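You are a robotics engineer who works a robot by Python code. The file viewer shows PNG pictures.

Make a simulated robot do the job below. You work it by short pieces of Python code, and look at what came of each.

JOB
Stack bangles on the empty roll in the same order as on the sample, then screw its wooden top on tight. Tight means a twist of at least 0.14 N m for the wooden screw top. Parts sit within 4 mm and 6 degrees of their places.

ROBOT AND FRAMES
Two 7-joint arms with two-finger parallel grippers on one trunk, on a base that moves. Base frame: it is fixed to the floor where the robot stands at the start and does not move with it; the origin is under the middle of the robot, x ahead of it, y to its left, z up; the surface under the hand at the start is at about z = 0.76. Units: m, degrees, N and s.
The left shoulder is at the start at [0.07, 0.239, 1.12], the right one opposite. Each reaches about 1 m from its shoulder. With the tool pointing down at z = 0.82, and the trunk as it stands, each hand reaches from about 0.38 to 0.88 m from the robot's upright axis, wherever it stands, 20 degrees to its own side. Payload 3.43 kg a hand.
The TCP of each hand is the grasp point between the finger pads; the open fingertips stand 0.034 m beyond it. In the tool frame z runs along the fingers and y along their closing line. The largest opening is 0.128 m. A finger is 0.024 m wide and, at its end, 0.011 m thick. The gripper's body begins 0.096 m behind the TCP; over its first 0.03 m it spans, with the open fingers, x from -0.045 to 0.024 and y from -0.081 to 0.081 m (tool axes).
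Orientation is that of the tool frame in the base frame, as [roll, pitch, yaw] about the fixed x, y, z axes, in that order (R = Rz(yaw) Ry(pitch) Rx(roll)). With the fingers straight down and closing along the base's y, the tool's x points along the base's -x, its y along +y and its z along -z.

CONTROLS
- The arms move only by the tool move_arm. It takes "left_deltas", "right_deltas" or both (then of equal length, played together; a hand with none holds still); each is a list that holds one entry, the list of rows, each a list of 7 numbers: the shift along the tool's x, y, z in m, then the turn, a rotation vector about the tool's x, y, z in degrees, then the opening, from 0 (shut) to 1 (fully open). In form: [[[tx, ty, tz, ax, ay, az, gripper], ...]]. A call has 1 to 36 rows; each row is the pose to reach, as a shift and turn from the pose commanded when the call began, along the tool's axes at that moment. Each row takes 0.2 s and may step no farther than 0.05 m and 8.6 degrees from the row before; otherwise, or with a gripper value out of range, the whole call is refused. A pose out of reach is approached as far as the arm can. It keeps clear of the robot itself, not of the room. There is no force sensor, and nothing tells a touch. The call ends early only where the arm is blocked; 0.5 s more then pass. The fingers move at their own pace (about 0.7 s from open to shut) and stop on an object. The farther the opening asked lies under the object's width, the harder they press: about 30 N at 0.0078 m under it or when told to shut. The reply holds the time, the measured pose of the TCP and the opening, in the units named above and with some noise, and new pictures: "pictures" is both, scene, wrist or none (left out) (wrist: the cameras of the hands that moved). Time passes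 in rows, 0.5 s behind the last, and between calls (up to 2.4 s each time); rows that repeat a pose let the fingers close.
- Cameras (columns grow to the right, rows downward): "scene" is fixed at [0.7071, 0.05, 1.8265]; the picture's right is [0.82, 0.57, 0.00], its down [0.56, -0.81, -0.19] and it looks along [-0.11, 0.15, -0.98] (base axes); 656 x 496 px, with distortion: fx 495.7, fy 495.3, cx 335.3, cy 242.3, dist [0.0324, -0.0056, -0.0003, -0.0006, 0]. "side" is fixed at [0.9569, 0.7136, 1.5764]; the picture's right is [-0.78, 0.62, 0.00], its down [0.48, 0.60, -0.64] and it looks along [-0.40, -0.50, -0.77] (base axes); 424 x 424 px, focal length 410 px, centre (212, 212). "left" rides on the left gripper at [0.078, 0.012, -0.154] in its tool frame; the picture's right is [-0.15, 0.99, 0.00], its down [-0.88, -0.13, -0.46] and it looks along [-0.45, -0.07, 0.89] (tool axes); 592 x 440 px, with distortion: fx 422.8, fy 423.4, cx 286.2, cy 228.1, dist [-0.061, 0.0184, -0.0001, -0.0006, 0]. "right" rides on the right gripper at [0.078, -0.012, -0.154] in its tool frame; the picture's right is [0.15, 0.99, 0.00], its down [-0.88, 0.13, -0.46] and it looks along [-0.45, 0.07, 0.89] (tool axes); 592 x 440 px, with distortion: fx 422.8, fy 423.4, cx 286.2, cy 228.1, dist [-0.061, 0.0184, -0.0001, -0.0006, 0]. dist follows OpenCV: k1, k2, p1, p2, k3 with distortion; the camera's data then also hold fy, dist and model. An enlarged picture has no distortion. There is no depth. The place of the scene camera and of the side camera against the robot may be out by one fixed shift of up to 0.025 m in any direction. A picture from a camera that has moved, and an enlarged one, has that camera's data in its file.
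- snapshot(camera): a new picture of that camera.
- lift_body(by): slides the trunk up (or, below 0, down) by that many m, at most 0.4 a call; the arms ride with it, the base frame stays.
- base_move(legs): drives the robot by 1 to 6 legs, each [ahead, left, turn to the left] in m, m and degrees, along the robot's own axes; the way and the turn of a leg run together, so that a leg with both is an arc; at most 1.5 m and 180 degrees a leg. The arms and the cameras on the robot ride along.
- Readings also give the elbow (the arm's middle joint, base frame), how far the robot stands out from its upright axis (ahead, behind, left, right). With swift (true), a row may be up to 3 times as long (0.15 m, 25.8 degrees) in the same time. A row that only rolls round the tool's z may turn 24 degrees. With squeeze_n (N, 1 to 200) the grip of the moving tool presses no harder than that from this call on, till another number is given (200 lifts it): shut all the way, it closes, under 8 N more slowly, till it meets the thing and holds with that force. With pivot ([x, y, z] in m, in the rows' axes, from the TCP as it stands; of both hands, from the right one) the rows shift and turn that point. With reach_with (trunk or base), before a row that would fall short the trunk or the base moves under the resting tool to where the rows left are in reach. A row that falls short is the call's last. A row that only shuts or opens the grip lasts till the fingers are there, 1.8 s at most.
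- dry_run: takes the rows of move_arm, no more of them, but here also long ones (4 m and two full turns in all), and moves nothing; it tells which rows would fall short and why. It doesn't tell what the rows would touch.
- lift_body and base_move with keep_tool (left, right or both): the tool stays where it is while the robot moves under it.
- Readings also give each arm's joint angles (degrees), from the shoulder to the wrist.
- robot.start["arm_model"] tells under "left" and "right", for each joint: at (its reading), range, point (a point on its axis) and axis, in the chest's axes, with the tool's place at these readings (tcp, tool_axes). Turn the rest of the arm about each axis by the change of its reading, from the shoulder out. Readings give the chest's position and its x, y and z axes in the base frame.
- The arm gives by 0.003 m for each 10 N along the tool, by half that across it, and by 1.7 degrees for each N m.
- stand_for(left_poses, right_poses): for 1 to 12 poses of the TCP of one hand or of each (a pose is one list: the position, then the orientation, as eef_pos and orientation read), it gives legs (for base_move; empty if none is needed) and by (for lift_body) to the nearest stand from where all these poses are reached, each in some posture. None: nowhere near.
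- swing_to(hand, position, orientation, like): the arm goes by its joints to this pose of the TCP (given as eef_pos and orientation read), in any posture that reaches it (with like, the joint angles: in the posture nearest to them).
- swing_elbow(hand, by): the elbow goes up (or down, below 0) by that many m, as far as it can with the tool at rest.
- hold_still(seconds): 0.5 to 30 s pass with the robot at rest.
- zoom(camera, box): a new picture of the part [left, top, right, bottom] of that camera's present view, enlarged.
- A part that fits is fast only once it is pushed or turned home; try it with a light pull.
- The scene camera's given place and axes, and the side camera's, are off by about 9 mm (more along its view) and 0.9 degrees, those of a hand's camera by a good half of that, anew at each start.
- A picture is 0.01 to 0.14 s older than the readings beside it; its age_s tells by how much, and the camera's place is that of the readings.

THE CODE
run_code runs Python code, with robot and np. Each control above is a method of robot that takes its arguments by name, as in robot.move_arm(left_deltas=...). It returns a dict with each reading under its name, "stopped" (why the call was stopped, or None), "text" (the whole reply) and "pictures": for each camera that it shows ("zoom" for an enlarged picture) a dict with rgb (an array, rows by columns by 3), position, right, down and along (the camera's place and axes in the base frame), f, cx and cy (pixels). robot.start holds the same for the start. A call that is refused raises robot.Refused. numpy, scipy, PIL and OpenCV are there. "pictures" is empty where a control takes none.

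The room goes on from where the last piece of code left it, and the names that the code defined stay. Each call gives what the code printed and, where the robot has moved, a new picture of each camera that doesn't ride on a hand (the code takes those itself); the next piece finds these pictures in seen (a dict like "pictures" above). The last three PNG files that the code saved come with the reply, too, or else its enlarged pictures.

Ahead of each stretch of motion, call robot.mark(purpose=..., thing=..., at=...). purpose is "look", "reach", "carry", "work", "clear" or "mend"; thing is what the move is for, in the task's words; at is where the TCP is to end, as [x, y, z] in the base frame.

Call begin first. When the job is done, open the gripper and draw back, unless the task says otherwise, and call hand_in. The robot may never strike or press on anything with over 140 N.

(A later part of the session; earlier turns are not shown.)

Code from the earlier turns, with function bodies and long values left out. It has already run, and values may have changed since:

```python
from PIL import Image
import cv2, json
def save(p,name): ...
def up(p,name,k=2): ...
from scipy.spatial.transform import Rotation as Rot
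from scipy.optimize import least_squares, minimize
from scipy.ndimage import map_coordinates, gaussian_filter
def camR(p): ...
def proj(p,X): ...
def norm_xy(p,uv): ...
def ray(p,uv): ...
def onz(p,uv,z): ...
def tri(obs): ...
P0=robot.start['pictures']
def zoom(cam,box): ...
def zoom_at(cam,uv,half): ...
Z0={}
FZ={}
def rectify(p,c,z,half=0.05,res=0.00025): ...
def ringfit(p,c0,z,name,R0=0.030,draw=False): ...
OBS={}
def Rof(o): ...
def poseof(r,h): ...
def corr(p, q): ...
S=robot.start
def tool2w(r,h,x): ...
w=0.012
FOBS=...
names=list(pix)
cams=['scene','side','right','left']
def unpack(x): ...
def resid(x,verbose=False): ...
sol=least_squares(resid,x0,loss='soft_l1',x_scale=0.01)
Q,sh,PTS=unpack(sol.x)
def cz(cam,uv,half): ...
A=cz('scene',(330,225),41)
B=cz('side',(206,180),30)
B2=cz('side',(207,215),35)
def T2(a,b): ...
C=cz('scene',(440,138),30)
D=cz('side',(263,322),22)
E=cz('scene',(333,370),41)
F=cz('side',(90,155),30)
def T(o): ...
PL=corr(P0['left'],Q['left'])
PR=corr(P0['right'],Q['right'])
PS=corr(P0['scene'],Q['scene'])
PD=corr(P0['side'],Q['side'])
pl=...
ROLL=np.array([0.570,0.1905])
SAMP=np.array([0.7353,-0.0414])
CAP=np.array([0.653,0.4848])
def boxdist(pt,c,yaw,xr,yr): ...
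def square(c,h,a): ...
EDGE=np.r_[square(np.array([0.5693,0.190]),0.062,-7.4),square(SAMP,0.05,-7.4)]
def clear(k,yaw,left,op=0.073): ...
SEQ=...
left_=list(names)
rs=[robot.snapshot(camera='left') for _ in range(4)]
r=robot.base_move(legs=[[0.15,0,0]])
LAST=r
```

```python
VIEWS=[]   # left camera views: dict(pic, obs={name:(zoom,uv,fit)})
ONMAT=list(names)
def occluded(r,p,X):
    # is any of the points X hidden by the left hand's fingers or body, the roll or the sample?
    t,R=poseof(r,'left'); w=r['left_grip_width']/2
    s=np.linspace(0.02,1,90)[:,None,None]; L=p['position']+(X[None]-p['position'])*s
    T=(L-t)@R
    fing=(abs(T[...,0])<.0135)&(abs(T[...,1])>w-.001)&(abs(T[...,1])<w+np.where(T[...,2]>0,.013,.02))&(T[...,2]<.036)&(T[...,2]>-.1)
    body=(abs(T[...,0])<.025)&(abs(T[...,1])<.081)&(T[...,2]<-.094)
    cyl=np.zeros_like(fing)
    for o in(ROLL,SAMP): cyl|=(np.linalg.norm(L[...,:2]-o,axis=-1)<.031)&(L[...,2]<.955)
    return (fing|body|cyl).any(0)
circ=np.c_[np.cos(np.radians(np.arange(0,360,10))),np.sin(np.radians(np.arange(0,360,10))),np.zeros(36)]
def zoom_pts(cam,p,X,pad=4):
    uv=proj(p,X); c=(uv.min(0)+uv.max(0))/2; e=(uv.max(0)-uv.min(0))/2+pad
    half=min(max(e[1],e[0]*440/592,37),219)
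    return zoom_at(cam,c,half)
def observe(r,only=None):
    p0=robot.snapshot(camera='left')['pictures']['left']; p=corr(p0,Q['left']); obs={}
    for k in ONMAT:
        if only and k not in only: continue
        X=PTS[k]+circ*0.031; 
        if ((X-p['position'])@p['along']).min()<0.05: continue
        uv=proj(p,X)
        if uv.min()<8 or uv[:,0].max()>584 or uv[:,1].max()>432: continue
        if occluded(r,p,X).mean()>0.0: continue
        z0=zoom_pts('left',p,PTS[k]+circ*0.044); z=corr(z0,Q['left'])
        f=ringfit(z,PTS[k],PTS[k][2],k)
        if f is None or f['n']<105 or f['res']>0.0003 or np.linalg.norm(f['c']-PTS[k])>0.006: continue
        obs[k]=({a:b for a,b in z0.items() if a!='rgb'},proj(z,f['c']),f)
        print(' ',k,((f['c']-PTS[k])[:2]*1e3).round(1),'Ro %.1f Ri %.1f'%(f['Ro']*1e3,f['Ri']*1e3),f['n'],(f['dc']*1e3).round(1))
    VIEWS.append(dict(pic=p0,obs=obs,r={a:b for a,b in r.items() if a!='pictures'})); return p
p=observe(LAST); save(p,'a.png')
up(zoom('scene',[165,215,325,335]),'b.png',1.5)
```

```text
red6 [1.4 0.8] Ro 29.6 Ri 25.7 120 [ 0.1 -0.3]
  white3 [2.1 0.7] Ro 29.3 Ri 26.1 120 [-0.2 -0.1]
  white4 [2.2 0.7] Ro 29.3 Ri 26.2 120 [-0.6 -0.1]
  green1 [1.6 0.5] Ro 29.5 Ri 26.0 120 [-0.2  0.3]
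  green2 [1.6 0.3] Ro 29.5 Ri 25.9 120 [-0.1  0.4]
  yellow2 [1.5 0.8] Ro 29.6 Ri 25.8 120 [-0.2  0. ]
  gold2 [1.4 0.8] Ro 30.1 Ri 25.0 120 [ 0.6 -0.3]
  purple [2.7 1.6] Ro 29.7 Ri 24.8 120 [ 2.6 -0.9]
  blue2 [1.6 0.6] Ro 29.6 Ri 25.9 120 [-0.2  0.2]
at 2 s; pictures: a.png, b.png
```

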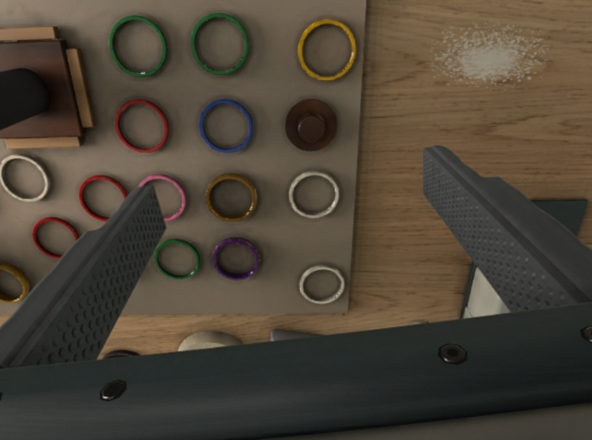

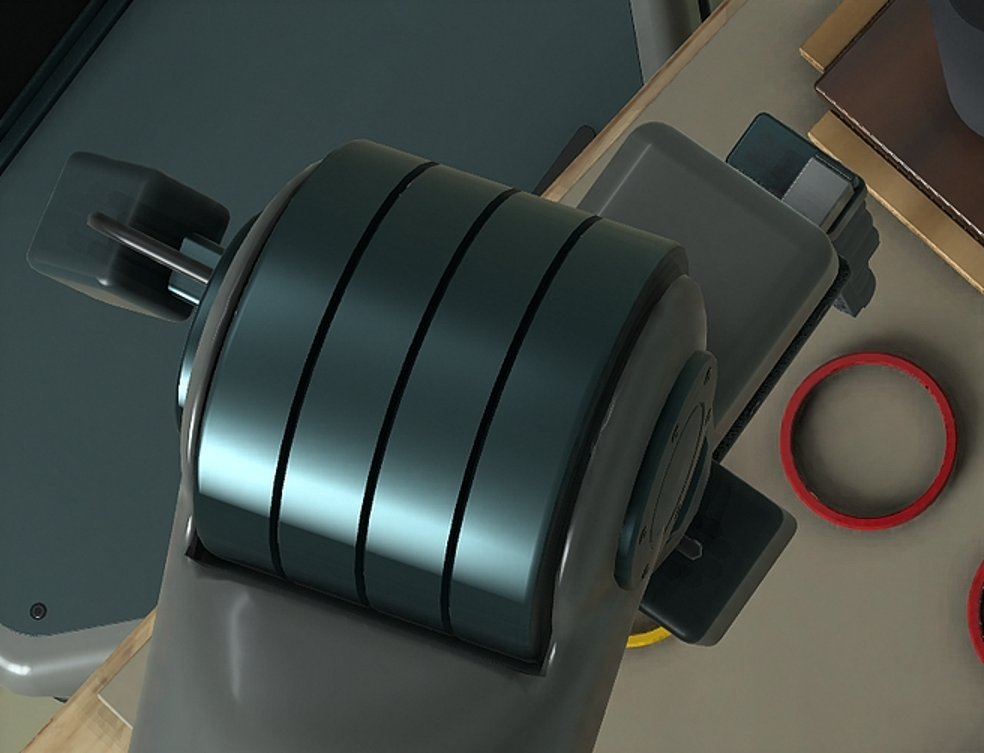

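```python
CMD={h:poseof(LAST,h) for h in('left','right')}
GRIP={'left':1.0,'right':1.0}; YAW={'left':179.9,'right':180.0}
def Rdown(yaw): return Rof([180,0,yaw])
def dense(way,rad):
    way=[np.array(w,float) for w in way]; P=[way[0]]
    for i in range(1,len(way)-1):
        a,b,c=way[i-1],way[i],way[i+1]; la,lc=np.linalg.norm(a-b),np.linalg.norm(c-b)
        ra,rc=rad[i-1] if np.ndim(rad[i-1]) else (rad[i-1],)*2
        ra=min(ra,la*(1 if i==1 else .5)); rc=min(rc,lc*(1 if i==len(way)-2 else .5))
        p0=b+(a-b)/la*ra; p2=b+(c-b)/lc*rc
        for t in np.linspace(0,1,30): P.append((1-t)**2*p0+2*t*(1-t)*b+t*t*p2)
    P.append(way[-1]); P=np.array(P); s=np.r_[0,np.cumsum(np.linalg.norm(np.diff(P,axis=0),axis=1))]
    ss=np.linspace(0,s[-1],400); return np.stack([np.interp(ss,s,P[:,j]) for j in range(3)],1),ss
def plan(way,rad,y0,y1,g0,g1,vmax=0.046,vend=0.012,vstart=0.015,acc=0.013,ywin=(0.015,0.02),n=None,slow=None):
    P,s=dense(way,rad); L=s[-1]; ds=s[1]
    a,b=min(ywin[0],L*.2),L-min(ywin[1],L*.2); u=np.clip((s-a)/(b-a),0,1); u=0.6*u+0.4*u*u*(3-2*u)
    Y=y0+(y1-y0)*u
    v=np.minimum(vmax,np.minimum(np.sqrt(vstart**2+2*acc*s),np.sqrt(vend**2*.5+2*acc*.6*(L-s))))
    if slow is not None: v=np.minimum(v,slow(P))
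    v=np.minimum(v,8.2/np.maximum(abs(np.gradient(Y,ds)),1e-9))
    t=np.r_[0,np.cumsum(ds/((v[1:]+v[:-1])/2))]; N=max(int(np.ceil(t[-1])),n or 1)
    tt=np.linspace(0,t[-1],N+1)[1:]
    G=g0+(g1-g0)*np.clip(np.arange(1,N+1)/max(N*.6,1),0,1)
    return [(np.array([np.interp(x,t,P[:,j]) for j in range(3)]),np.interp(x,t,Y),g) for x,g in zip(tt,G)]
def rows(h,pl):
    t0,R0=CMD[h]; out=[]
    for p,y,g in pl:
        R=y if np.ndim(y)==2 else Rdown(y)
        out.append([float(v) for v in np.r_[R0.T@(p-t0),np.degrees(Rot.from_matrix(R0.T@R).as_rotvec()),g]])
    return out
LOG=[]
def go(left=None,right=None,**kw):
    global LAST
    a={h+'_deltas':[rows(h,pl)] for h,pl in(('left',left),('right',right)) if pl}
    r=robot.move_arm(**a,**kw); LAST=r
    for h,pl in(('left',left),('right',right)):
        if not pl: continue
        p,y,g=pl[-1]; R=y if np.ndim(y)==2 else Rdown(y)
        CMD[h]=(p.copy(),R); GRIP[h]=g
        if np.ndim(y)==0: YAW[h]=y
        t,Rm=poseof(r,h); e=(t-p)*1e3; er=np.degrees(Rot.from_matrix(Rm@R.T).as_rotvec())
        LOG.append((h,p,y,e,er))
        print(h,'n=%d'%len(pl),'t=%.1f'%r['clock'],'at',t,'err',e.round(1),er.round(2),'w %.4f'%r[h+'_grip_width'],'J',r[h+'_joint angles'],'chest z',r['chest position'][2],r['stopped'] or '')
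    if r['stopped']: print(r['text'])
    return r
def dry(left=None,right=None):
    return robot.dry_run(**{h+'_deltas':[rows(h,pl)] for h,pl in(('left',left),('right',right)) if pl})['text']
MAT=0.772; OPEN=0.074/0.128
k='gold2'; c=PTS[k][:2]
pl=plan([CMD['left'][0],np.r_[c,0.96],np.r_[c,MAT+.034+.035]],[0.09],YAW['left'],130,1.0,OPEN)
pr=plan([CMD['right'][0],[0.50,-0.35,1.05]],[],180,180,1,1,n=len(pl))
pl=plan([CMD['left'][0],np.r_[c,0.96],np.r_[c,MAT+.034+.035]],[0.09],YAW['left'],130,1.0,OPEN,n=len(pr))
print(len(pl),len(pr)); print(dry(pl,pr))
for k,y in dict(white4=150,white1=265,red1=160,gold1=200,green2=130,yellow2=140,green3=130,red3=120,white2=200).items():
    print(k,dry([(np.r_[PTS[k][:2],1.0],y,OPEN),(np.r_[PTS[k][:2],.807],y,OPEN)],[(np.array([0.50,-0.35,1.05]),180,1)]*2))
print(dry([(np.r_[ROLL,1.0],140,OPEN),(np.r_[ROLL,.856],140,OPEN)]))
```

```text
11 11
every row is in reach
white4 every row is in reach
white1 every row is in reach
red1 every row is in reach
gold1 every row is in reach
green2 every row is in reach
yellow2 every row is in reach
green3 every row is in reach
red3 every row is in reach
white2 every row is in reach
every row is in reach
at 2 s; pictures: scene, side
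```

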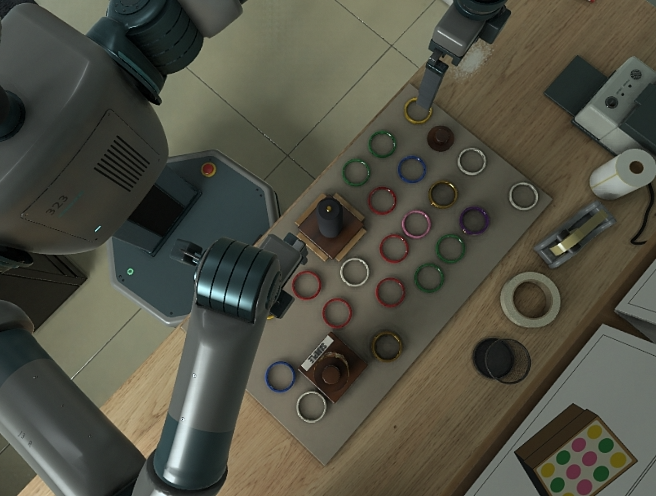

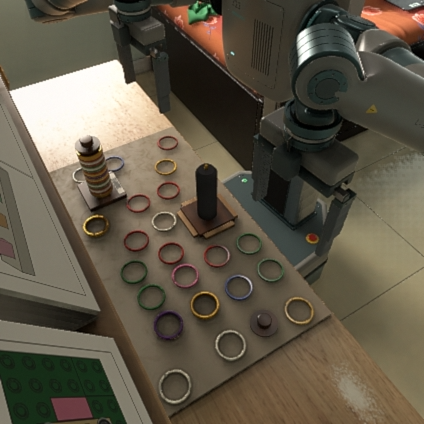

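```python
robot.mark(purpose='reach',thing='gold bangle (1st)',at=[float(x) for x in pl[-1][0]])
r=go(pl,pr)
p=observe(r); save(p,'a.png')
```

```text
left n=11 t=5.6 at [0.7225 0.3825 0.8455] err [-1.9  1.9  4.5] [-0.23 -0.19 -0.1 ] w 0.0740 J [83.0, 60.7, -86.4, 105.5, 86.0, -88.2, -5.3] chest z 1.1193 
right n=11 t=5.6 at [ 0.4994 -0.3496  1.0513] err [-0.6  0.4  1.3] [-0.1  0.1  0. ] w 0.1280 J [99.7, 72.0, -64.6, 139.0, -60.7, 109.5, -107.2] chest z 1.1193 
  red6 [2.6 2.6] Ro 29.2 Ri 24.9 120 [-0.4 -0.8]
  gold2 [1.  1.2] Ro 29.8 Ri 24.8 120 [ 1.  -1.3]
at 6 s; pictures: scene, side, a.png
```

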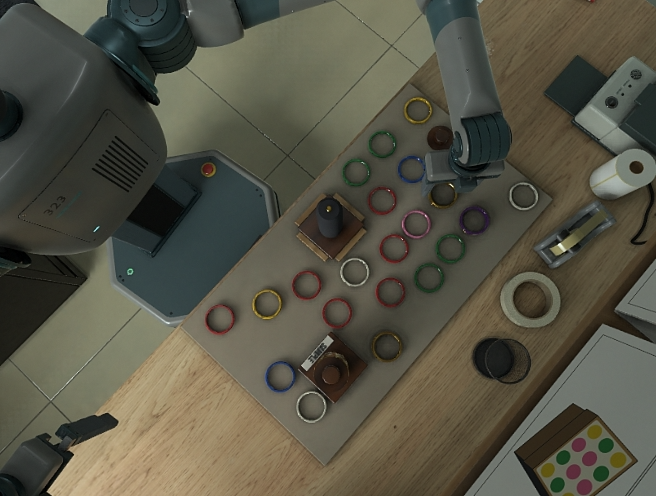

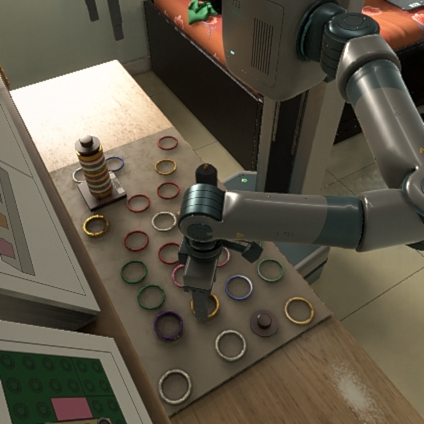

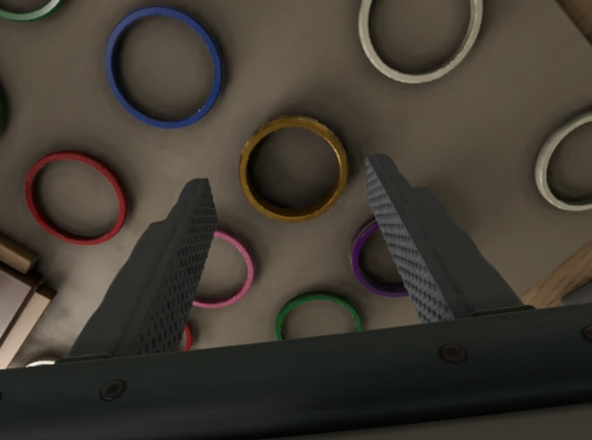

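```python
def mount(r,p):
    t,R=poseof(r,'left'); return R.T@(p['position']-t), R.T@camR(p).T
m0=mount(S,P0['left']); print(m0[0], m0[1])
for v in VIEWS:
    m=mount(v['r'],v['pic']); print(m[0],np.degrees(Rot.from_matrix(m0[1].T@m[1]).as_rotvec()),v['pic']['age_s'])
rr=robot.snapshot(camera='left'); print(rr['text']); print(mount(LAST,rr['pictures']['left'])[0])
z=zoom_at('left',(293,170),75); up(z,'a.png',2)
FZ['l3']=zoom_at('left',(200,200),37);FZ['l4']=zoom_at('left',(378,178),37)
Image.fromarray(np.hstack([FZ['l3']['rgb'],FZ['l4']['rgb']])).save('b.png')
```

```text
[ 0.0768  0.0122 -0.1552] [[-0.147  -0.8805 -0.4507]
 [ 0.9891 -0.1298 -0.0691]
 [ 0.0023 -0.456   0.89  ]]
[ 0.077   0.0125 -0.1562] [ 0.0428  0.1303 -0.009 ] 0.024
[ 0.0764  0.0118 -0.1535] [ 0.0583  0.0554 -0.129 ] 0.035
taken
[ 0.0764  0.0118 -0.1535]
at 6 s; pictures: a.png, b.png
```

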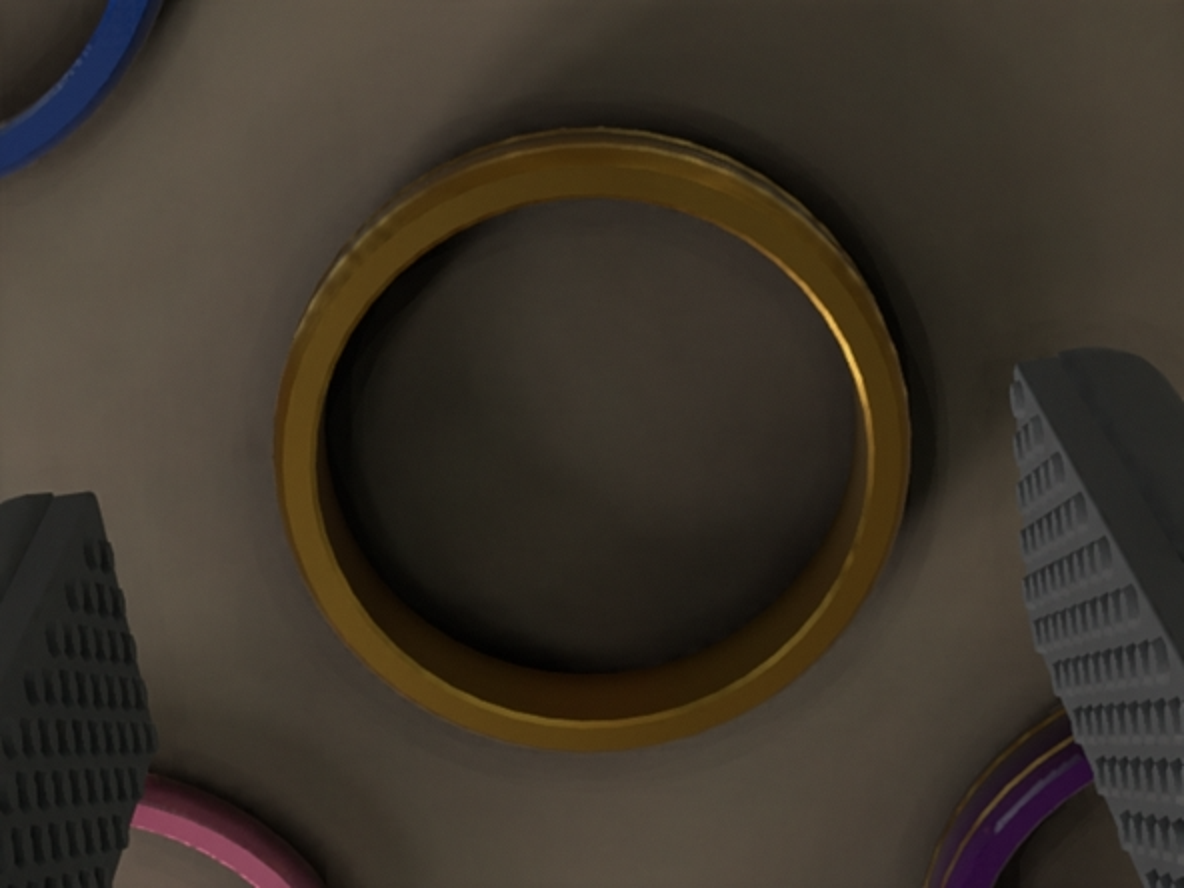

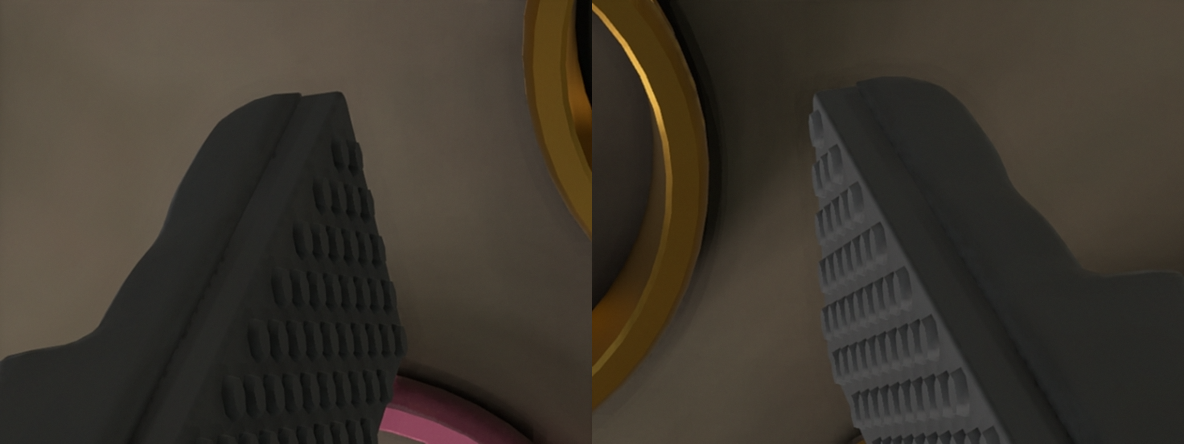

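```python
MP=np.array([0.078,0.012,-0.154])
MR=Rot.from_matrix([m0[1]]+[mount(v['r'],v['pic'])[1] for v in VIEWS]).mean().as_matrix()
def toolof(p0):
    R=camR(p0).T@MR.T; return p0['position']-R@MP,R
print('tool from camera',[ (toolof(v['pic'])[0],Rot.from_matrix(toolof(v['pic'])[1]).as_euler('xyz',degrees=True).round(2)) for v in VIEWS])
def section(Ri,Ro,h,c=0.0009):
    return [(Ro,h/2-c),(Ro,-h/2+c),(Ro-c,h/2),(Ro-c,-h/2)],[(Ri,h/2-c*.6),(Ri,-h/2+c*.6),(Ri+c*.6,h/2),(Ri+c*.6,-h/2)]
def edge_model(p,c,z,c0,th,verts,outer):
    n=p['position'][:2]; H=p['position'][2]-z; u=np.c_[np.cos(th),np.sin(th)]; out=[]
    for rho,dz in verts:
        s=H/(H-dz); d=n+s*(c-n)-c0; a=u@d; out.append(a+np.sqrt((s*rho)**2-(d@d-a*a)))
    return np.max(out,0) if outer else np.min(out,0)
def ringfit2(p,c0,z,name,occ=None,ret=False):
    h=0.012 if name[:4] in('gold','purp') else 0.0063
    img=p['rgb'].astype(np.float32); H,W=img.shape[:2]
    th=np.radians(np.arange(0,360,2)); rr=np.arange(0.014,0.044,0.0001); c=np.array(c0[:2],float); Ri,Ro=0.0256,0.0296
    for it in range(3):
        X=np.stack([c[0]+np.outer(np.cos(th),rr),c[1]+np.outer(np.sin(th),rr),np.full((len(th),len(rr)),z)],-1)
        uv=proj(p,X).astype(np.float32)
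        inb=((uv[...,0]>0)&(uv[...,0]<W-1)&(uv[...,1]>0)&(uv[...,1]<H-1))[:,60:-90].all(1)
        pol=cv2.remap(img,uv[...,0],uv[...,1],cv2.INTER_LINEAR,borderMode=cv2.BORDER_REPLICATE)
        L=np.log(gaussian_filter(pol,(0,1.5,0))+8); ch=L-L.mean(-1,keepdims=True)
        g=np.linalg.norm(np.gradient(ch,axis=1),axis=-1) if not name.startswith('white') else None
        so,si=section(Ri,Ro,h); win=[0.0028,0.0014,0.0009][it]; E=[]
        for verts,outer in((so,True),(si,False)):
            m=edge_model(p,c,z,c,th,verts,outer)
            if name.startswith('white'): G=np.gradient(L.mean(-1),axis=1)*(-1 if outer else 1)
            else:
                mid=(edge_model(p,c,z,c,th,so,True)+edge_model(p,c,z,c,th,si,False))/2
                v=np.median(ch[inb][:,90:190].reshape(-1,3)[np.argsort(-np.linalg.norm(ch[inb][:,90:190].reshape(-1,3),axis=1))[:1500]],0); v=v/np.linalg.norm(v)
                G=np.gradient(ch@v,axis=1)*(-1 if outer else 1)
            Gw=np.where(abs(rr[None]-m[:,None])<win,G,-1); j=Gw.argmax(1); st=Gw.max(1); ok=inb.copy()
            if occ is not None:
                ok&=~occ(np.c_[c[0]+m*np.cos(th),c[1]+m*np.sin(th),np.full(len(th),z)])
            if ok.sum()<25: return None
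            ok&=st>0.3*np.median(st[ok]); E.append((th[ok],rr[j][ok]))
        cc=c.copy()
        def res(q):
            so,si=section(q[2],q[3],h)
            return np.r_[edge_model(p,q[:2],z,cc,E[0][0],so,True)-E[0][1],edge_model(p,q[:2],z,cc,E[1][0],si,False)-E[1][1],0.3*(q[3]-q[2]-0.004)]
        s=least_squares(res,np.r_[c,Ri,Ro],loss='cauchy',f_scale=0.00015,x_scale=1e-3); c=s.x[:2]; Ri,Ro=s.x[2:]
    return dict(c=np.r_[c,z],Ro=Ro,Ri=Ri,n=len(s.fun)-1,res=np.median(abs(s.fun)),inl=int((abs(s.fun)<0.0003).sum()),dc=np.zeros(2))
def observe(r,only=None,quiet=False):
    p0=robot.snapshot(camera='left')['pictures']['left']; p=corr(p0,Q['left']); obs={}
    t,R=toolof(p0); r2={'left_eef_pos':t,'left_orientation':Rot.from_matrix(R).as_euler('xyz',degrees=True),'left_grip_width':r['left_grip_width']}
    for k in ONMAT:
        if only and k not in only: continue
        X=PTS[k]+circ*0.031
        if ((X-p['position'])@p['along']).min()<0.05: continue
        uv=proj(p,X); vis=(uv.min(1)>4)&(uv[:,0]<588)&(uv[:,1]<436)&~occluded(r2,p,X)
        if vis.mean()<0.7: continue
        z0=zoom_pts('left',p,PTS[k]+circ*0.040); z=corr(z0,Q['left'])
        f=ringfit2(z,PTS[k],PTS[k][2],k,occ=lambda X:occluded(r2,p,X))
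        if f is None or f['inl']<170 or np.linalg.norm(f['c']-PTS[k])>0.005: continue
        obs[k]=({a:b for a,b in z0.items() if a!='rgb'},proj(z,f['c']),f,np.linalg.norm(z['position']-f['c']))
        if not quiet: print(' ',k,((f['c']-PTS[k])[:2]*1e3).round(1),'Ro %.2f Ri %.2f'%(f['Ro']*1e3,f['Ri']*1e3),f['n'],f['inl'],'%.2f'%(f['res']*1e3))
    VIEWS.append(dict(pic=p0,obs=obs,r=r2)); return p
OLD=VIEWS; VIEWS=[]
p=observe(LAST)
OBS1=dict(OBS)
for (c,k),z0 in Z0.items():
    z=corr(z0,Q[c]); f=ringfit2(z,PTS[k],PTS[k][2],k)
    print(c,k,((f['c']-PTS[k])[:2]*1e3).round(1),'Ro %.2f Ri %.2f'%(f['Ro']*1e3,f['Ri']*1e3),f['n'],f['inl'],'%.2f'%(f['res']*1e3))
    OBS[c,k]=(proj(z,f['c']),f)
```

```text
tool from camera [(array([0.6167, 0.4647, 1.0884]), array([-179.98,   -0.2 ,  179.9 ])), (array([0.7233, 0.3812, 0.845 ]), array([-179.96,    0.27,  129.97]))]
code20:12: RuntimeWarning: invalid value encountered in sqrt
  s=H/(H-dz); d=n+s*(c-n)-c0; a=u@d; out.append(a+np.sqrt((s*rho)**2-(d@d-a*a)))
  gold2 [0.8 1.4] Ro 28.94 Ri 25.36 360 258 0.14
  blue2 [2.4 1.3] Ro 28.96 Ri 25.27 318 279 0.10
scene red1 [ 0.2 -0. ] Ro 29.54 Ri 25.95 360 304 0.10
scene red2 [0.1 0. ] Ro 29.53 Ri 26.04 360 313 0.10
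scene red3 [-0. -0.] Ro 29.56 Ri 26.03 360 318 0.10
scene red4 [-0.1 -0.1] Ro 29.51 Ri 25.88 360 327 0.08
scene red5 [-0.  -0.1] Ro 29.47 Ri 25.82 360 335 0.07
scene red6 [ 0.1 -0.1] Ro 29.40 Ri 25.81 360 335 0.06
scene white1 [-0.4  0.1] Ro 29.16 Ri 26.24 360 269 0.19
scene white2 [0.1 0.5] Ro 29.46 Ri 25.91 360 233 0.19
scene white3 [0.1 0. ] Ro 29.56 Ri 25.68 360 319 0.07
scene white4 [-0.  -0.1] Ro 29.58 Ri 25.66 360 319 0.07
scene green1 [ 0.1 -0. ] Ro 29.21 Ri 25.82 360 303 0.08
scene green2 [ 0.1 -0.2] Ro 29.21 Ri 25.86 360 288 0.09
scene green3 [-0.1 -0.2] Ro 29.36 Ri 25.82 360 333 0.06
scene green4 [-0.1 -0.1] Ro 29.43 Ri 25.85 360 320 0.08
scene yellow1 [-0.1  0.4] Ro 29.00 Ri 26.38 360 262 0.14
scene yellow2 [0.1 0.3] Ro 29.29 Ri 25.79 360 281 0.10
scene gold1 [ 0.2 -0.1] Ro 29.46 Ri 25.67 360 279 0.13
scene gold2 [0.1 0. ] Ro 29.12 Ri 25.64 360 292 0.11
scene purple [0.5 1.4] Ro 29.04 Ri 25.74 356 286 0.09
scene blue1 [ 0.  -0.2] Ro 29.37 Ri 26.32 360 301 0.12
scene blue2 [ 0.  -0.1] Ro 29.36 Ri 25.76 360 335 0.05
scene pink [-0.  -0.1] Ro 29.74 Ri 25.51 360 336 0.10
side red1 [-0.2 -0.6] Ro 29.46 Ri 26.12 360 281 0.17
side red2 [ 0.1 -0. ] Ro 29.33 Ri 26.05 360 301 0.12
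side red3 [0.1 0.1] Ro 29.39 Ri 26.03 360 275 0.14
side red4 [0.1 0.3] Ro 29.29 Ri 25.98 360 320 0.11
side red5 [0.2 0.3] Ro 29.20 Ri 26.00 360 330 0.09
side red6 [0.  0.1] Ro 29.33 Ri 25.78 348 260 0.16
side white2 [0.3 0.8] Ro 29.68 Ri 25.75 345 271 0.11
side white3 [0.6 1.1] Ro 29.80 Ri 25.66 359 302 0.06
side white4 [0.5 1. ] Ro 29.77 Ri 25.68 357 301 0.06
side green1 [-0.4  0.2] Ro 29.40 Ri 25.66 356 292 0.12
side green2 [-0.3 -0.1] Ro 29.32 Ri 25.70 357 304 0.14
side green3 [0.2 0.4] Ro 29.22 Ri 25.97 360 317 0.11
side green4 [0.1 0.3] Ro 29.19 Ri 25.99 360 320 0.13
side yellow1 [-0.2 -0.3] Ro 29.37 Ri 26.10 360 193 0.28
side yellow2 [-0.4  0.5] Ro 29.60 Ri 25.66 360 271 0.14
side gold1 [-0.  -0.2] Ro 29.82 Ri 25.50 360 245 0.19
side gold2 [0.3 0.2] Ro 29.66 Ri 25.54 360 273 0.10
side purple [0.8 1.7] Ro 29.15 Ri 25.87 335 236 0.17
side blue2 [-0.   0.3] Ro 29.56 Ri 25.74 360 304 0.11
side pink [0.2 0.1] Ro 29.65 Ri 25.53 360 267 0.16
right red1 [0.  0.5] Ro 29.16 Ri 25.77 360 298 0.06
right yellow1 [-0.1  0.4] Ro 29.05 Ri 25.82 356 265 0.14
right red2 [-0.2 -0. ] Ro 29.20 Ri 25.79 354 288 0.10
right red3 [-0.6 -0.1] Ro 29.37 Ri 25.93 358 324 0.08
right white2 [-0.1  0.6] Ro 29.69 Ri 25.70 353 330 0.06
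right red4 [-0.5 -0.2] Ro 29.42 Ri 25.87 359 338 0.08
right red5 [-0.3 -0.1] Ro 29.46 Ri 25.95 345 299 0.09
right green4 [-0.4 -0.2] Ro 29.42 Ri 25.92 359 315 0.12
right green3 [-0.   0.1] Ro 29.45 Ri 25.94 358 300 0.14
right green2 [-0.1  0.1] Ro 29.43 Ri 25.97 356 314 0.10
right blue1 [-0.8  0.7] Ro 29.24 Ri 25.78 360 317 0.10
right white1 [-1.7  1.3] Ro 29.63 Ri 25.58 345 321 0.06
right gold1 [-0.5 -0.2] Ro 29.21 Ri 25.77 360 275 0.11
left green2 [-0.1  0.2] Ro 29.13 Ri 25.82 347 290 0.10
left green1 [-0.1  0.3] Ro 29.13 Ri 25.75 359 311 0.09
left yellow2 [-0.1  0.1] Ro 29.20 Ri 25.56 360 335 0.08
left blue2 [-0.3  0.2] Ro 29.08 Ri 25.79 360 316 0.09
left pink [-0.4  0. ] Ro 29.62 Ri 25.48 360 328 0.09
left gold2 [-0.5 -0.1] Ro 29.21 Ri 25.82 360 265 0.14
left white3 [-0.6  0.3] Ro 29.61 Ri 25.59 352 329 0.05
at 6 s; pictures: 138_zoom.png, 139_zoom.png, 140_zoom.png
```

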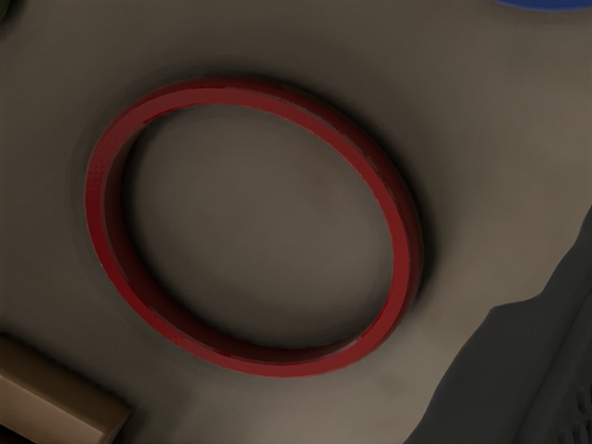

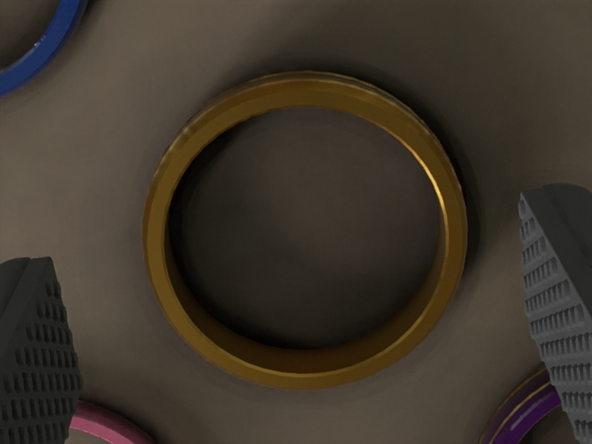

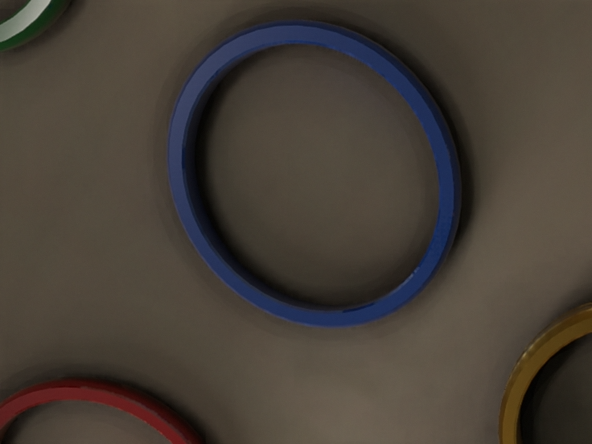

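```python
VIEWS=[dict(pic=OLD[0]['pic'],obs={k:(z0,uv,f,0.4) for k,(z0,uv,f) in OLD[0]['obs'].items() if k!='purple'},r=OLD[0]['r'],old=True)]+VIEWS
FOBS2=[(FZ['l3'],(w,-.037,.034),(342,92),4),(FZ['l3'],(-w,-.037,.034),(406,358),8),(FZ['l4'],(w,.037,.034),(814-592,93),4)]
def resid(x,verbose=False):
    Q,sh,pts=unpack(x); r=[]; nb=29+2*len(names); Rm=x[nb]; dv=x[nb+1:].reshape(-1,3)
    for c in cams:
        if c in('scene','side'):
            s=camR(P0[c])@sh; r+=list((Q[c][:3]-s)/np.array([.005,.005,.009]))+list(Q[c][3:]/np.radians(.55))
        else: r+=list(Q[c][:3]/np.array([.003,.003,.005]))+list(Q[c][3:]/np.radians(.32))
    r+=list(sh/.014)+[(x[28]-.003)/.0003]+list(dv.ravel()/0.0003)
    def ringres(p,k,uv,f,sg,tag,size=True):
        dist=np.linalg.norm(pts[k]-p['position']); e=(proj(p,pts[k])-uv)*dist/p['f']; o=list(e/sg)
        if size:
            sc=(p['position'][2]-pts[k][2])/(p['position'][2]-f['c'][2]); es=(f['Ro']+f['Ri'])/2*sc-Rm; o.append(es/0.00007)
        else: es=0
        if verbose and (np.linalg.norm(e)>0.0006 or tag[0]=='V'): print(tag,k,(e*1e3).round(1),'%.2f'%(es*1e3))
        return o
    for (c,k),(uv,f) in OBS.items(): r+=ringres(corr(Z0[c,k],Q[c]),k,uv,f,0.0003,c)
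    for i,v in enumerate(VIEWS):
        for k,(z0,uv,f,_) in v['obs'].items():
            p=corr(z0,Q['left']); p['position']=p['position']+dv[i]
            r+=ringres(p,k,uv,f,0.0004 if v.get('old') else 0.0002,'V%d'%i,not v.get('old'))
    for c,p,h,X,uv,sg in FOBS:
        if h=='left': t,R=toolof(P0['left']); Xw=t+R@np.array(X)
        else: Xw=tool2w(S,h,X)
        e=proj(corr(p,Q[c]),Xw)-uv; r+=list(e/sg/(1 if h=='left' else 1.5))
        if verbose and c=='left': print('F',X,e.round(1))
    for p,X,uv,sg in FOBS2:
        t,R=toolof(p); e=proj(corr(p,Q['left']),t+R@np.array(X))-uv; r+=list(e/sg)
        if verbose: print('F2',X,e.round(1))
    return np.array(r)
XS=np.r_[sol.x,0.0276]
def bundle(verbose=True):
    global XS,Q,PTS,sh
    nb=30+2*len(names); x0=np.r_[XS,np.zeros(nb+3*len(VIEWS)-len(XS))]
    s=least_squares(resid,x0,loss='soft_l1',x_scale=0.01); XS=s.x
    if verbose: resid(XS,True)
    Q,sh,PTS=unpack(XS); sd=np.sqrt(np.diag(np.linalg.inv(s.jac.T@s.jac)))
    print('left cam',(Q['left'][:3]*1e3).round(1),np.degrees(Q['left'][3:]).round(2),'z %.4f +- %.4f'%(XS[27],sd[27]),'Rm %.2f'%(XS[nb-1]*1e3),'dv',(XS[nb:].reshape(-1,3)*1e3).round(1).tolist())
bundle(False); VIEWS.pop(); p=observe(LAST); bundle()
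print(PTS['gold2'])
```

```text
left cam [-2.6  2.1  0.5] [-0.19  0.29 -0.05] z 0.7738 +- 0.0006 Rm 27.71 dv [[-0.5, -0.6, -0.3], [-0.0, 0.1, 0.1]]
  red6 [0.5 0.2] Ro 29.40 Ri 25.79 360 316 0.10
  gold2 [-0.2 -0. ] Ro 29.54 Ri 25.76 360 257 0.16
  blue2 [ 0.1 -0.1] Ro 29.53 Ri 25.72 324 278 0.09
V0 red6 [-0.   0.2] 0.00
V0 white3 [-0.1 -0.5] 0.00
V0 white4 [-0.2 -0.7] 0.00
V0 green1 [0.1 0. ] 0.00
V0 green2 [ 0.3 -0. ] 0.00
V0 yellow2 [-0.2  0.1] 0.00
V0 gold2 [-0.4 -0.1] 0.00
V0 blue2 [-0.1 -0.1] 0.00
V1 red6 [-0.1 -0. ] -0.10
V1 gold2 [0.2 0.1] -0.05
V1 blue2 [ 0.  -0.1] -0.07
F (0.012, -0.064, 0.034) [-1.  -1.5]
F (-0.012, -0.064, 0.034) [5.4 3.1]
F (0.012, 0.064, 0.034) [-1.9  1.6]
F (-0.012, 0.064, 0.034) [-3.3 10.6]
F2 (0.012, -0.037, 0.034) [ 4.  -1.4]
F2 (-0.012, -0.037, 0.034) [ 4.1 -3.5]
F2 (0.012, 0.037, 0.034) [-6.7  0.7]
left cam [-2.6  2.1  0.4] [-0.18  0.29 -0.04] z 0.7735 +- 0.0005 Rm 27.72 dv [[-0.4, -0.6, -0.3], [-0.0, 0.1, 0.2]]
[0.7269 0.3802 0.7763]
at 6 s; pictures: 142_zoom.png, 143_zoom.png, 144_zoom.png
```

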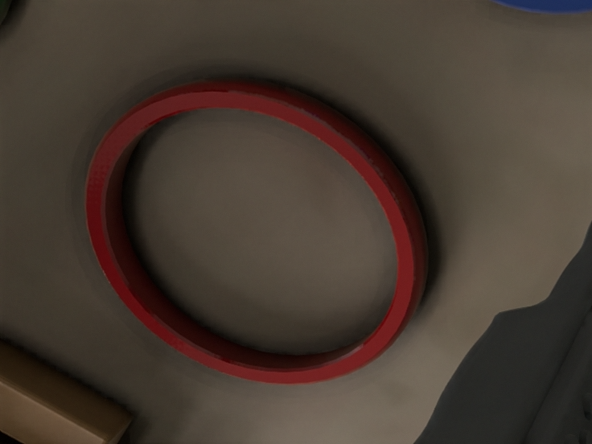

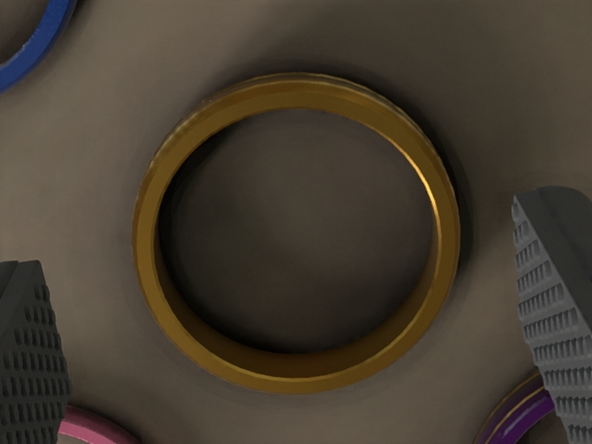

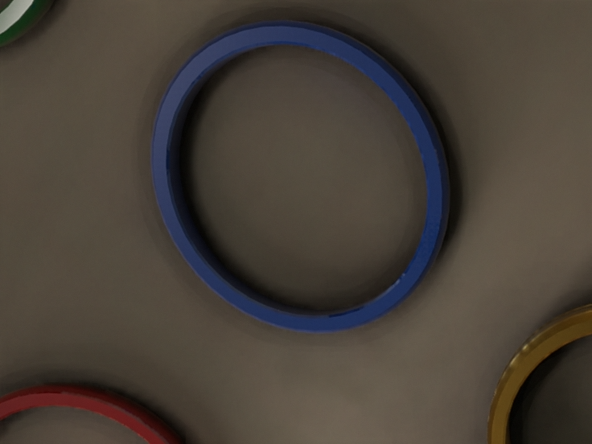

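```python
def now():
    return toolof(robot.snapshot(camera='left')['pictures']['left'])
def check(tag=''):
    t,R=now(); e=(t-CMD['left'][0])*1e3; er=np.degrees(Rot.from_matrix(R@CMD['left'][1].T).as_rotvec())
    print(tag,'true',t,'err',e.round(2),er.round(2)); return t,R
CMD['left']=now()
MAT=XS[27]-0.0032; SHUT=0.051/0.128
k='gold2'; tgt=np.r_[PTS[k][:2],MAT+.034+.0015]
pl=plan([CMD['left'][0],np.r_[tgt[:2],tgt[2]+.02],tgt],[0.012],130,130,OPEN,OPEN)
pl+=[(tgt,130,OPEN),(tgt,130,SHUT)]
robot.mark(purpose='reach',thing='gold bangle (1st)',at=[float(x) for x in tgt])
r=go(pl,squeeze_n=10); check()
z=zoom_at('left',(293,205),90); up(z,'a.png',2)
up(zoom_at('side',(205,305),30),'b.png',2)
```

```text
left n=5 t=8.1 at [0.7264 0.3794 0.8065] err [-0.5 -0.8  0.7] [ 0.23  0.19 -0.1 ] w 0.0579 J [79.4, 59.4, -87.4, 103.8, 83.1, -85.1, -5.4] chest z 1.1193 
 true [0.7259 0.3783 0.8065] err [-1.07 -1.97  0.67] [ 0.32  0.19 -0.05]
at 8 s; pictures: scene, side, a.png, b.png
```

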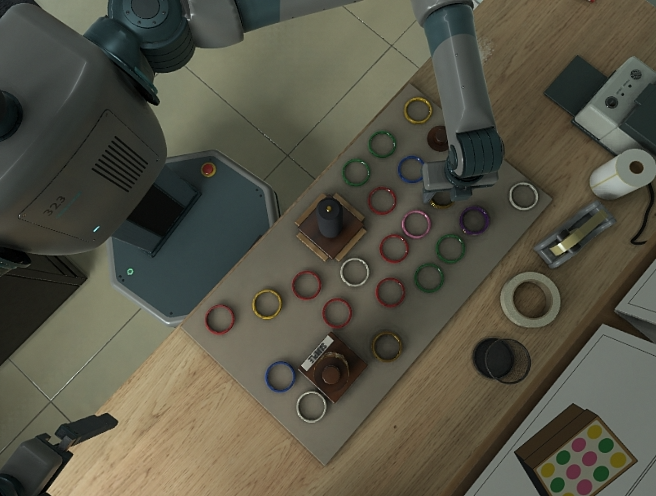

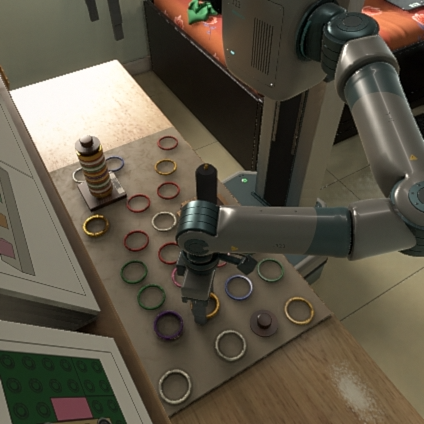

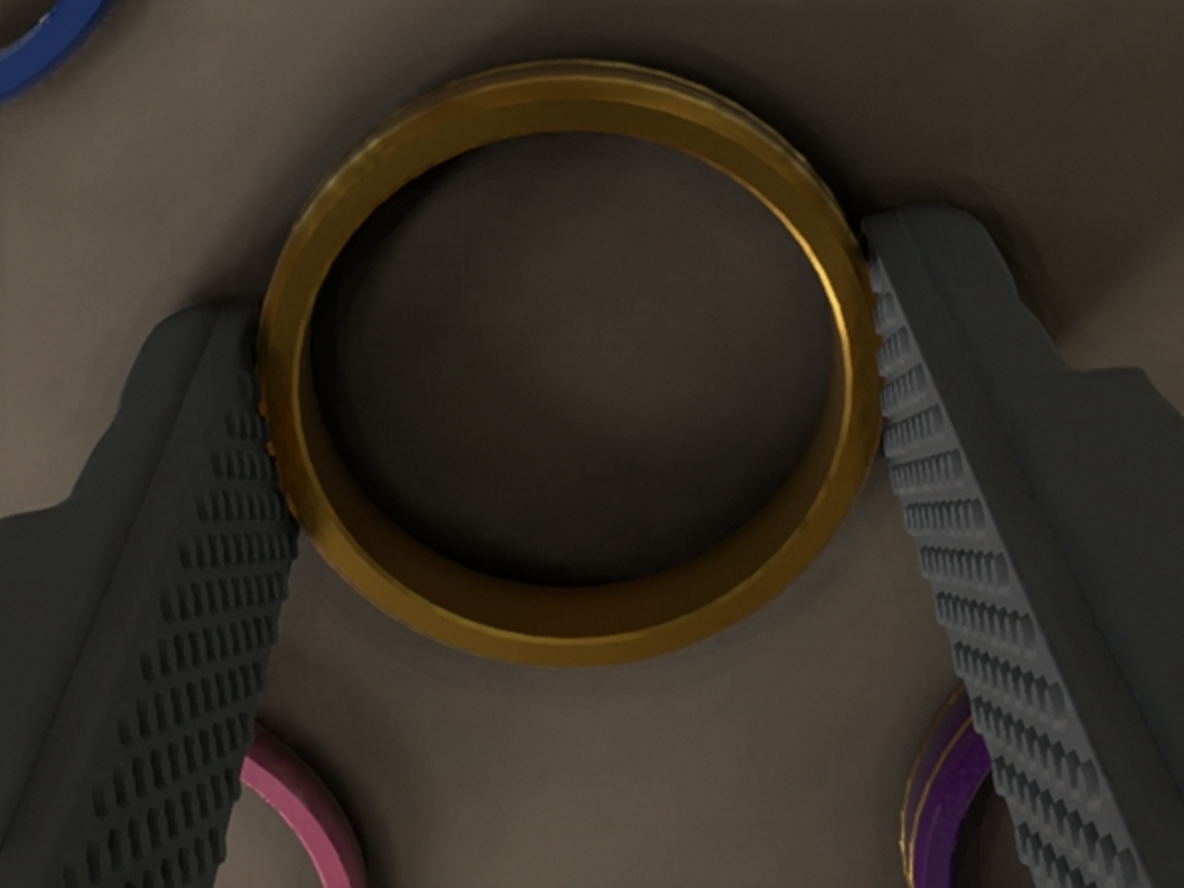

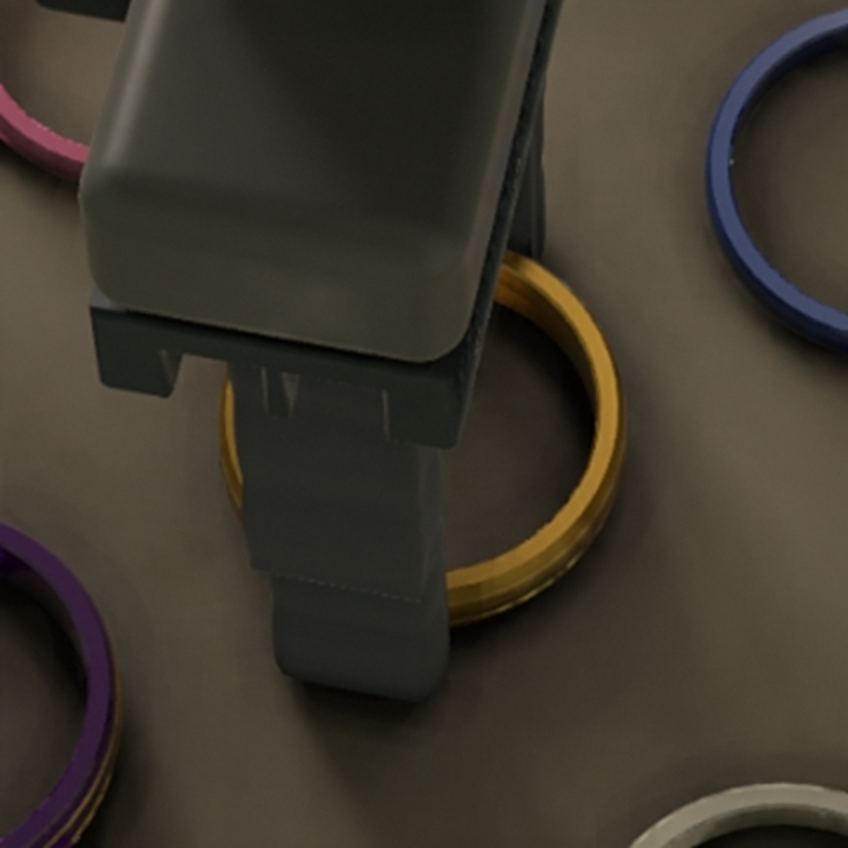

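```python
ONMAT.remove('gold2')
p=observe(LAST); bundle(False)
def held(name,draw=None):
    p0=robot.snapshot(camera='left')['pictures']['left']; t,R=toolof(p0)
    h=0.012 if name[:4] in('gold','purp') else 0.0063
    X=t+R@np.array([0,0,0.0345-h/2])
    z=corr(zoom_pts('left',corr(p0,Q['left']),X+circ*0.040),Q['left'])
    occ=lambda X:abs(((X-t)@R)[:,0])<0.013
    for it in range(2):
        f=ringfit2(z,X,X[2],name,occ=occ); X=f['c']
    Rm=XS[29+2*len(names)]; Xs=z['position']+(X-z['position'])*Rm/((f['Ro']+f['Ri'])/2)
    print('held',name,'tool mm',(R.T@(X-t)*1e3).round(2),'by size',(R.T@(Xs-t)*1e3).round(2),'Ro %.2f Ri %.2f'%(f['Ro']*1e3,f['Ri']*1e3),f['n'],f['inl'],'world',X)
    return R.T@(X-t),z,f
held('gold2')
RAW={}
def rc(p,cam):
    d=dict(p); 
    for a in('position','right','down','along'): d[a]=P0[cam][a]
    return corr(d,Q[cam])
def remeasure():
    a,b,b2,c,d=rc(A,'scene'),rc(B,'side'),rc(B2,'side'),rc(C,'scene'),rc(D,'side')
    o=dict(pin=tri([(a,(483/1.5,218/1.5)),(b,(214,108))]),head=tri([(a,(482/1.5,235/1.5)),(b,(214,135.5))]),
      base=(tri([(a,(514/1.5,686/1.5)),(b2,(52,168.5))])+tri([(a,(483/1.5,96/1.5)),(b2,(380.5,229.5))]))/2,
      knob=tri([(c,(343,230)),(d,(885-656,186))]),disc=tri([(c,(333,253)),(d,(878-656,221))]),
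      samp=tri([(rc(E,'scene'),(315,282)),(rc(F,'side'),(838-656,99))]))
    return o
M=remeasure(); print(M)
```

```text
red6 [-1.  -0.1] Ro 29.46 Ri 25.84 250 206 0.09
  blue2 [-1.2 -0.2] Ro 29.60 Ri 25.81 290 258 0.11
left cam [-2.4  2.3  0.6] [-0.12  0.25 -0.07] z 0.7734 +- 0.0003 Rm 27.72 dv [[-0.5, -0.5, -0.4], [-0.4, 0.1, 0.2], [0.6, 0.1, -0.0]]
held gold2 tool mm [ 2.02  0.17 28.51] by size [ 0.77  0.02 31.61] Ro 29.09 Ri 25.43 242 170 world [0.7246 0.3801 0.778 ]
{'pin': array([0.5708, 0.1895, 0.9449]), 'head': array([0.5706, 0.1889, 0.9326]), 'base': array([0.5705, 0.1887, 0.7826]), 'knob': array([0.6548, 0.4847, 0.7889]), 'disc': array([0.6552, 0.485 , 0.773 ]), 'samp': array([ 0.7367, -0.0445,  0.9523])}
at 8 s; pictures: 152_zoom.png, 153_zoom.png, 155_zoom.png
```

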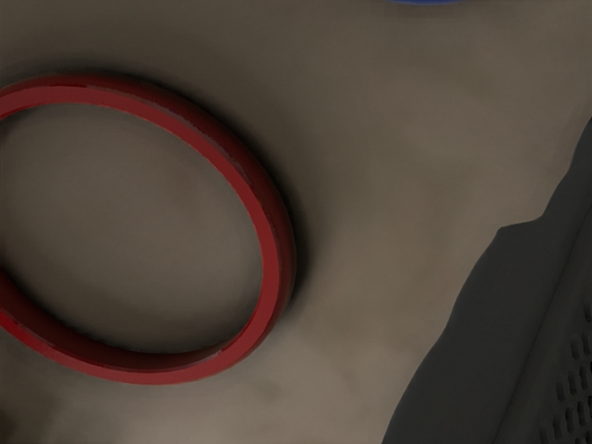

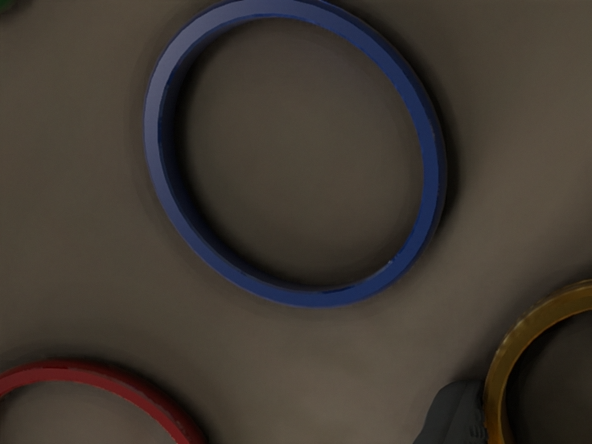

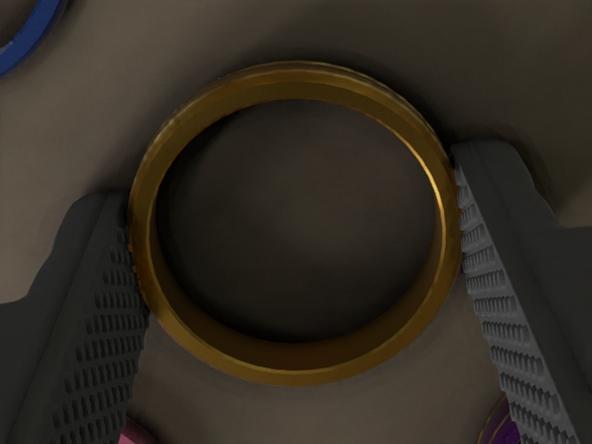

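```python
ROLL=np.array([0.5706,0.1891]); SAMP=M['samp'][:2]; CAP=M['knob'][:2]; ZHEAD=0.9326; ZPIN=0.9449; ZBASE=0.7835
def boxpts(x,y,z,s=0.006):
    g=np.meshgrid(*[np.linspace(a,b,max(2,int((b-a)/s)+1)) for a,b in(x,y,z)],indexing='ij'); return np.stack([a.ravel() for a in g],1)
BODY=np.r_[boxpts((-.025,.025),(-.081,.081),(-.14,-.096),.008),boxpts((-.046,-.02),(-.018,.018),(-.14,-.098),.008),boxpts((.03,.102),(-.008,.032),(-.17,-.145),.008),
           np.concatenate([circ*.047+[0,0,z] for z in(-.138,-.15)])]
def toolpts(wd,ring):
    P=[boxpts((-.012,.012),(s*wd/2,s*(wd/2+.012))[::s],(-.0,.034)) for s in(1,-1)]+[boxpts((-.013,.013),(s*wd/2,s*(wd/2+.02))[::s],(-.096,0),.008) for s in(1,-1)]
    if ring: P+=[circ*rr+[0,0,.036] for rr in(.0257,.0297)]
    return np.concatenate(P+[BODY])
def cyl(X,c,r,z1):
    dr=np.linalg.norm(X[:,:2]-c,axis=1)-r; dz=X[:,2]-z1
    return np.where((dr>0)|(dz>0),np.hypot(np.maximum(dr,0),np.maximum(dz,0)),np.maximum(dr,dz)).min()
STACK=[]; 
def ztop(): return ZBASE+sum(0.012 if k[:4] in('gold','purp') else 0.00632 for k in STACK)
def gap(pl,ring,start=None):
    seq=[(CMD['left'][0],YAW['left'],GRIP['left']) if start is None else start]+list(pl); out=[]
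    for a,b in zip(seq,seq[1:]):
        m=1
        for u in(.25,.5,.75,1):
            p=a[0]+(b[0]-a[0])*u; y=a[1]+(b[1]-a[1])*u
            X=p+toolpts(0.059 if ring else b[2]*.128,ring)@Rdown(y).T
            m=min(m,cyl(X,ROLL,.0243,ZHEAD-.012),cyl(X,ROLL,.0195,ZHEAD),cyl(X,ROLL,.004,ZPIN),cyl(X,ROLL,.031,ztop()),cyl(X,SAMP,.031,.938),cyl(X,SAMP,.015,.953))
        out.append(m)
    return (np.array(out)*1e3).round(0).astype(int).tolist()
ZHOV=0.976; ZCR=1.002
def carry_plan(yaw,off=(0,0),start=None):
    p0,y0,g0=(CMD['left'][0],YAW['left'],GRIP['left']) if start is None else start
    c=ROLL-(Rdown(yaw)@np.r_[off,0])[:2]; d=np.linalg.norm(c-p0[:2])
    return plan([p0,np.r_[p0[:2],ZCR],np.r_[c,ZCR],np.r_[c,ZHOV]],[(0.13,max(d/2-0.04,0.01)),(0.035,0.022)],y0,yaw,g0,g0,vstart=0.02,vend=0.014)
pl=carry_plan(125,(0.0013,0)); print(gap(pl,True)); print(np.array([np.r_[p,y] for p,y,g in pl]))
```

```text
[139, 140, 148, 162, 144, 109, 68, 39, 23, 20, 18, 9]
[[  0.7269   0.3802   0.831  129.9165]
 [  0.7269   0.3802   0.8682 129.548 ]
 [  0.7254   0.3784   0.9122 129.0033]
 [  0.7186   0.3699   0.9549 128.3753]
 [  0.7019   0.3493   0.9895 127.7006]
 [  0.6756   0.3169   1.0019 127.0155]
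 [  0.6479   0.2825   1.002  126.3559]
 [  0.6216   0.2501   1.002  125.7884]
 [  0.5998   0.2231   1.002  125.3809]
 [  0.5826   0.2019   1.0002 125.1114]
 [  0.5725   0.1894   0.9888 125.    ]
 [  0.5713   0.188    0.976  125.    ]]
at 8 s; pictures: none, as the robot has not moved
```

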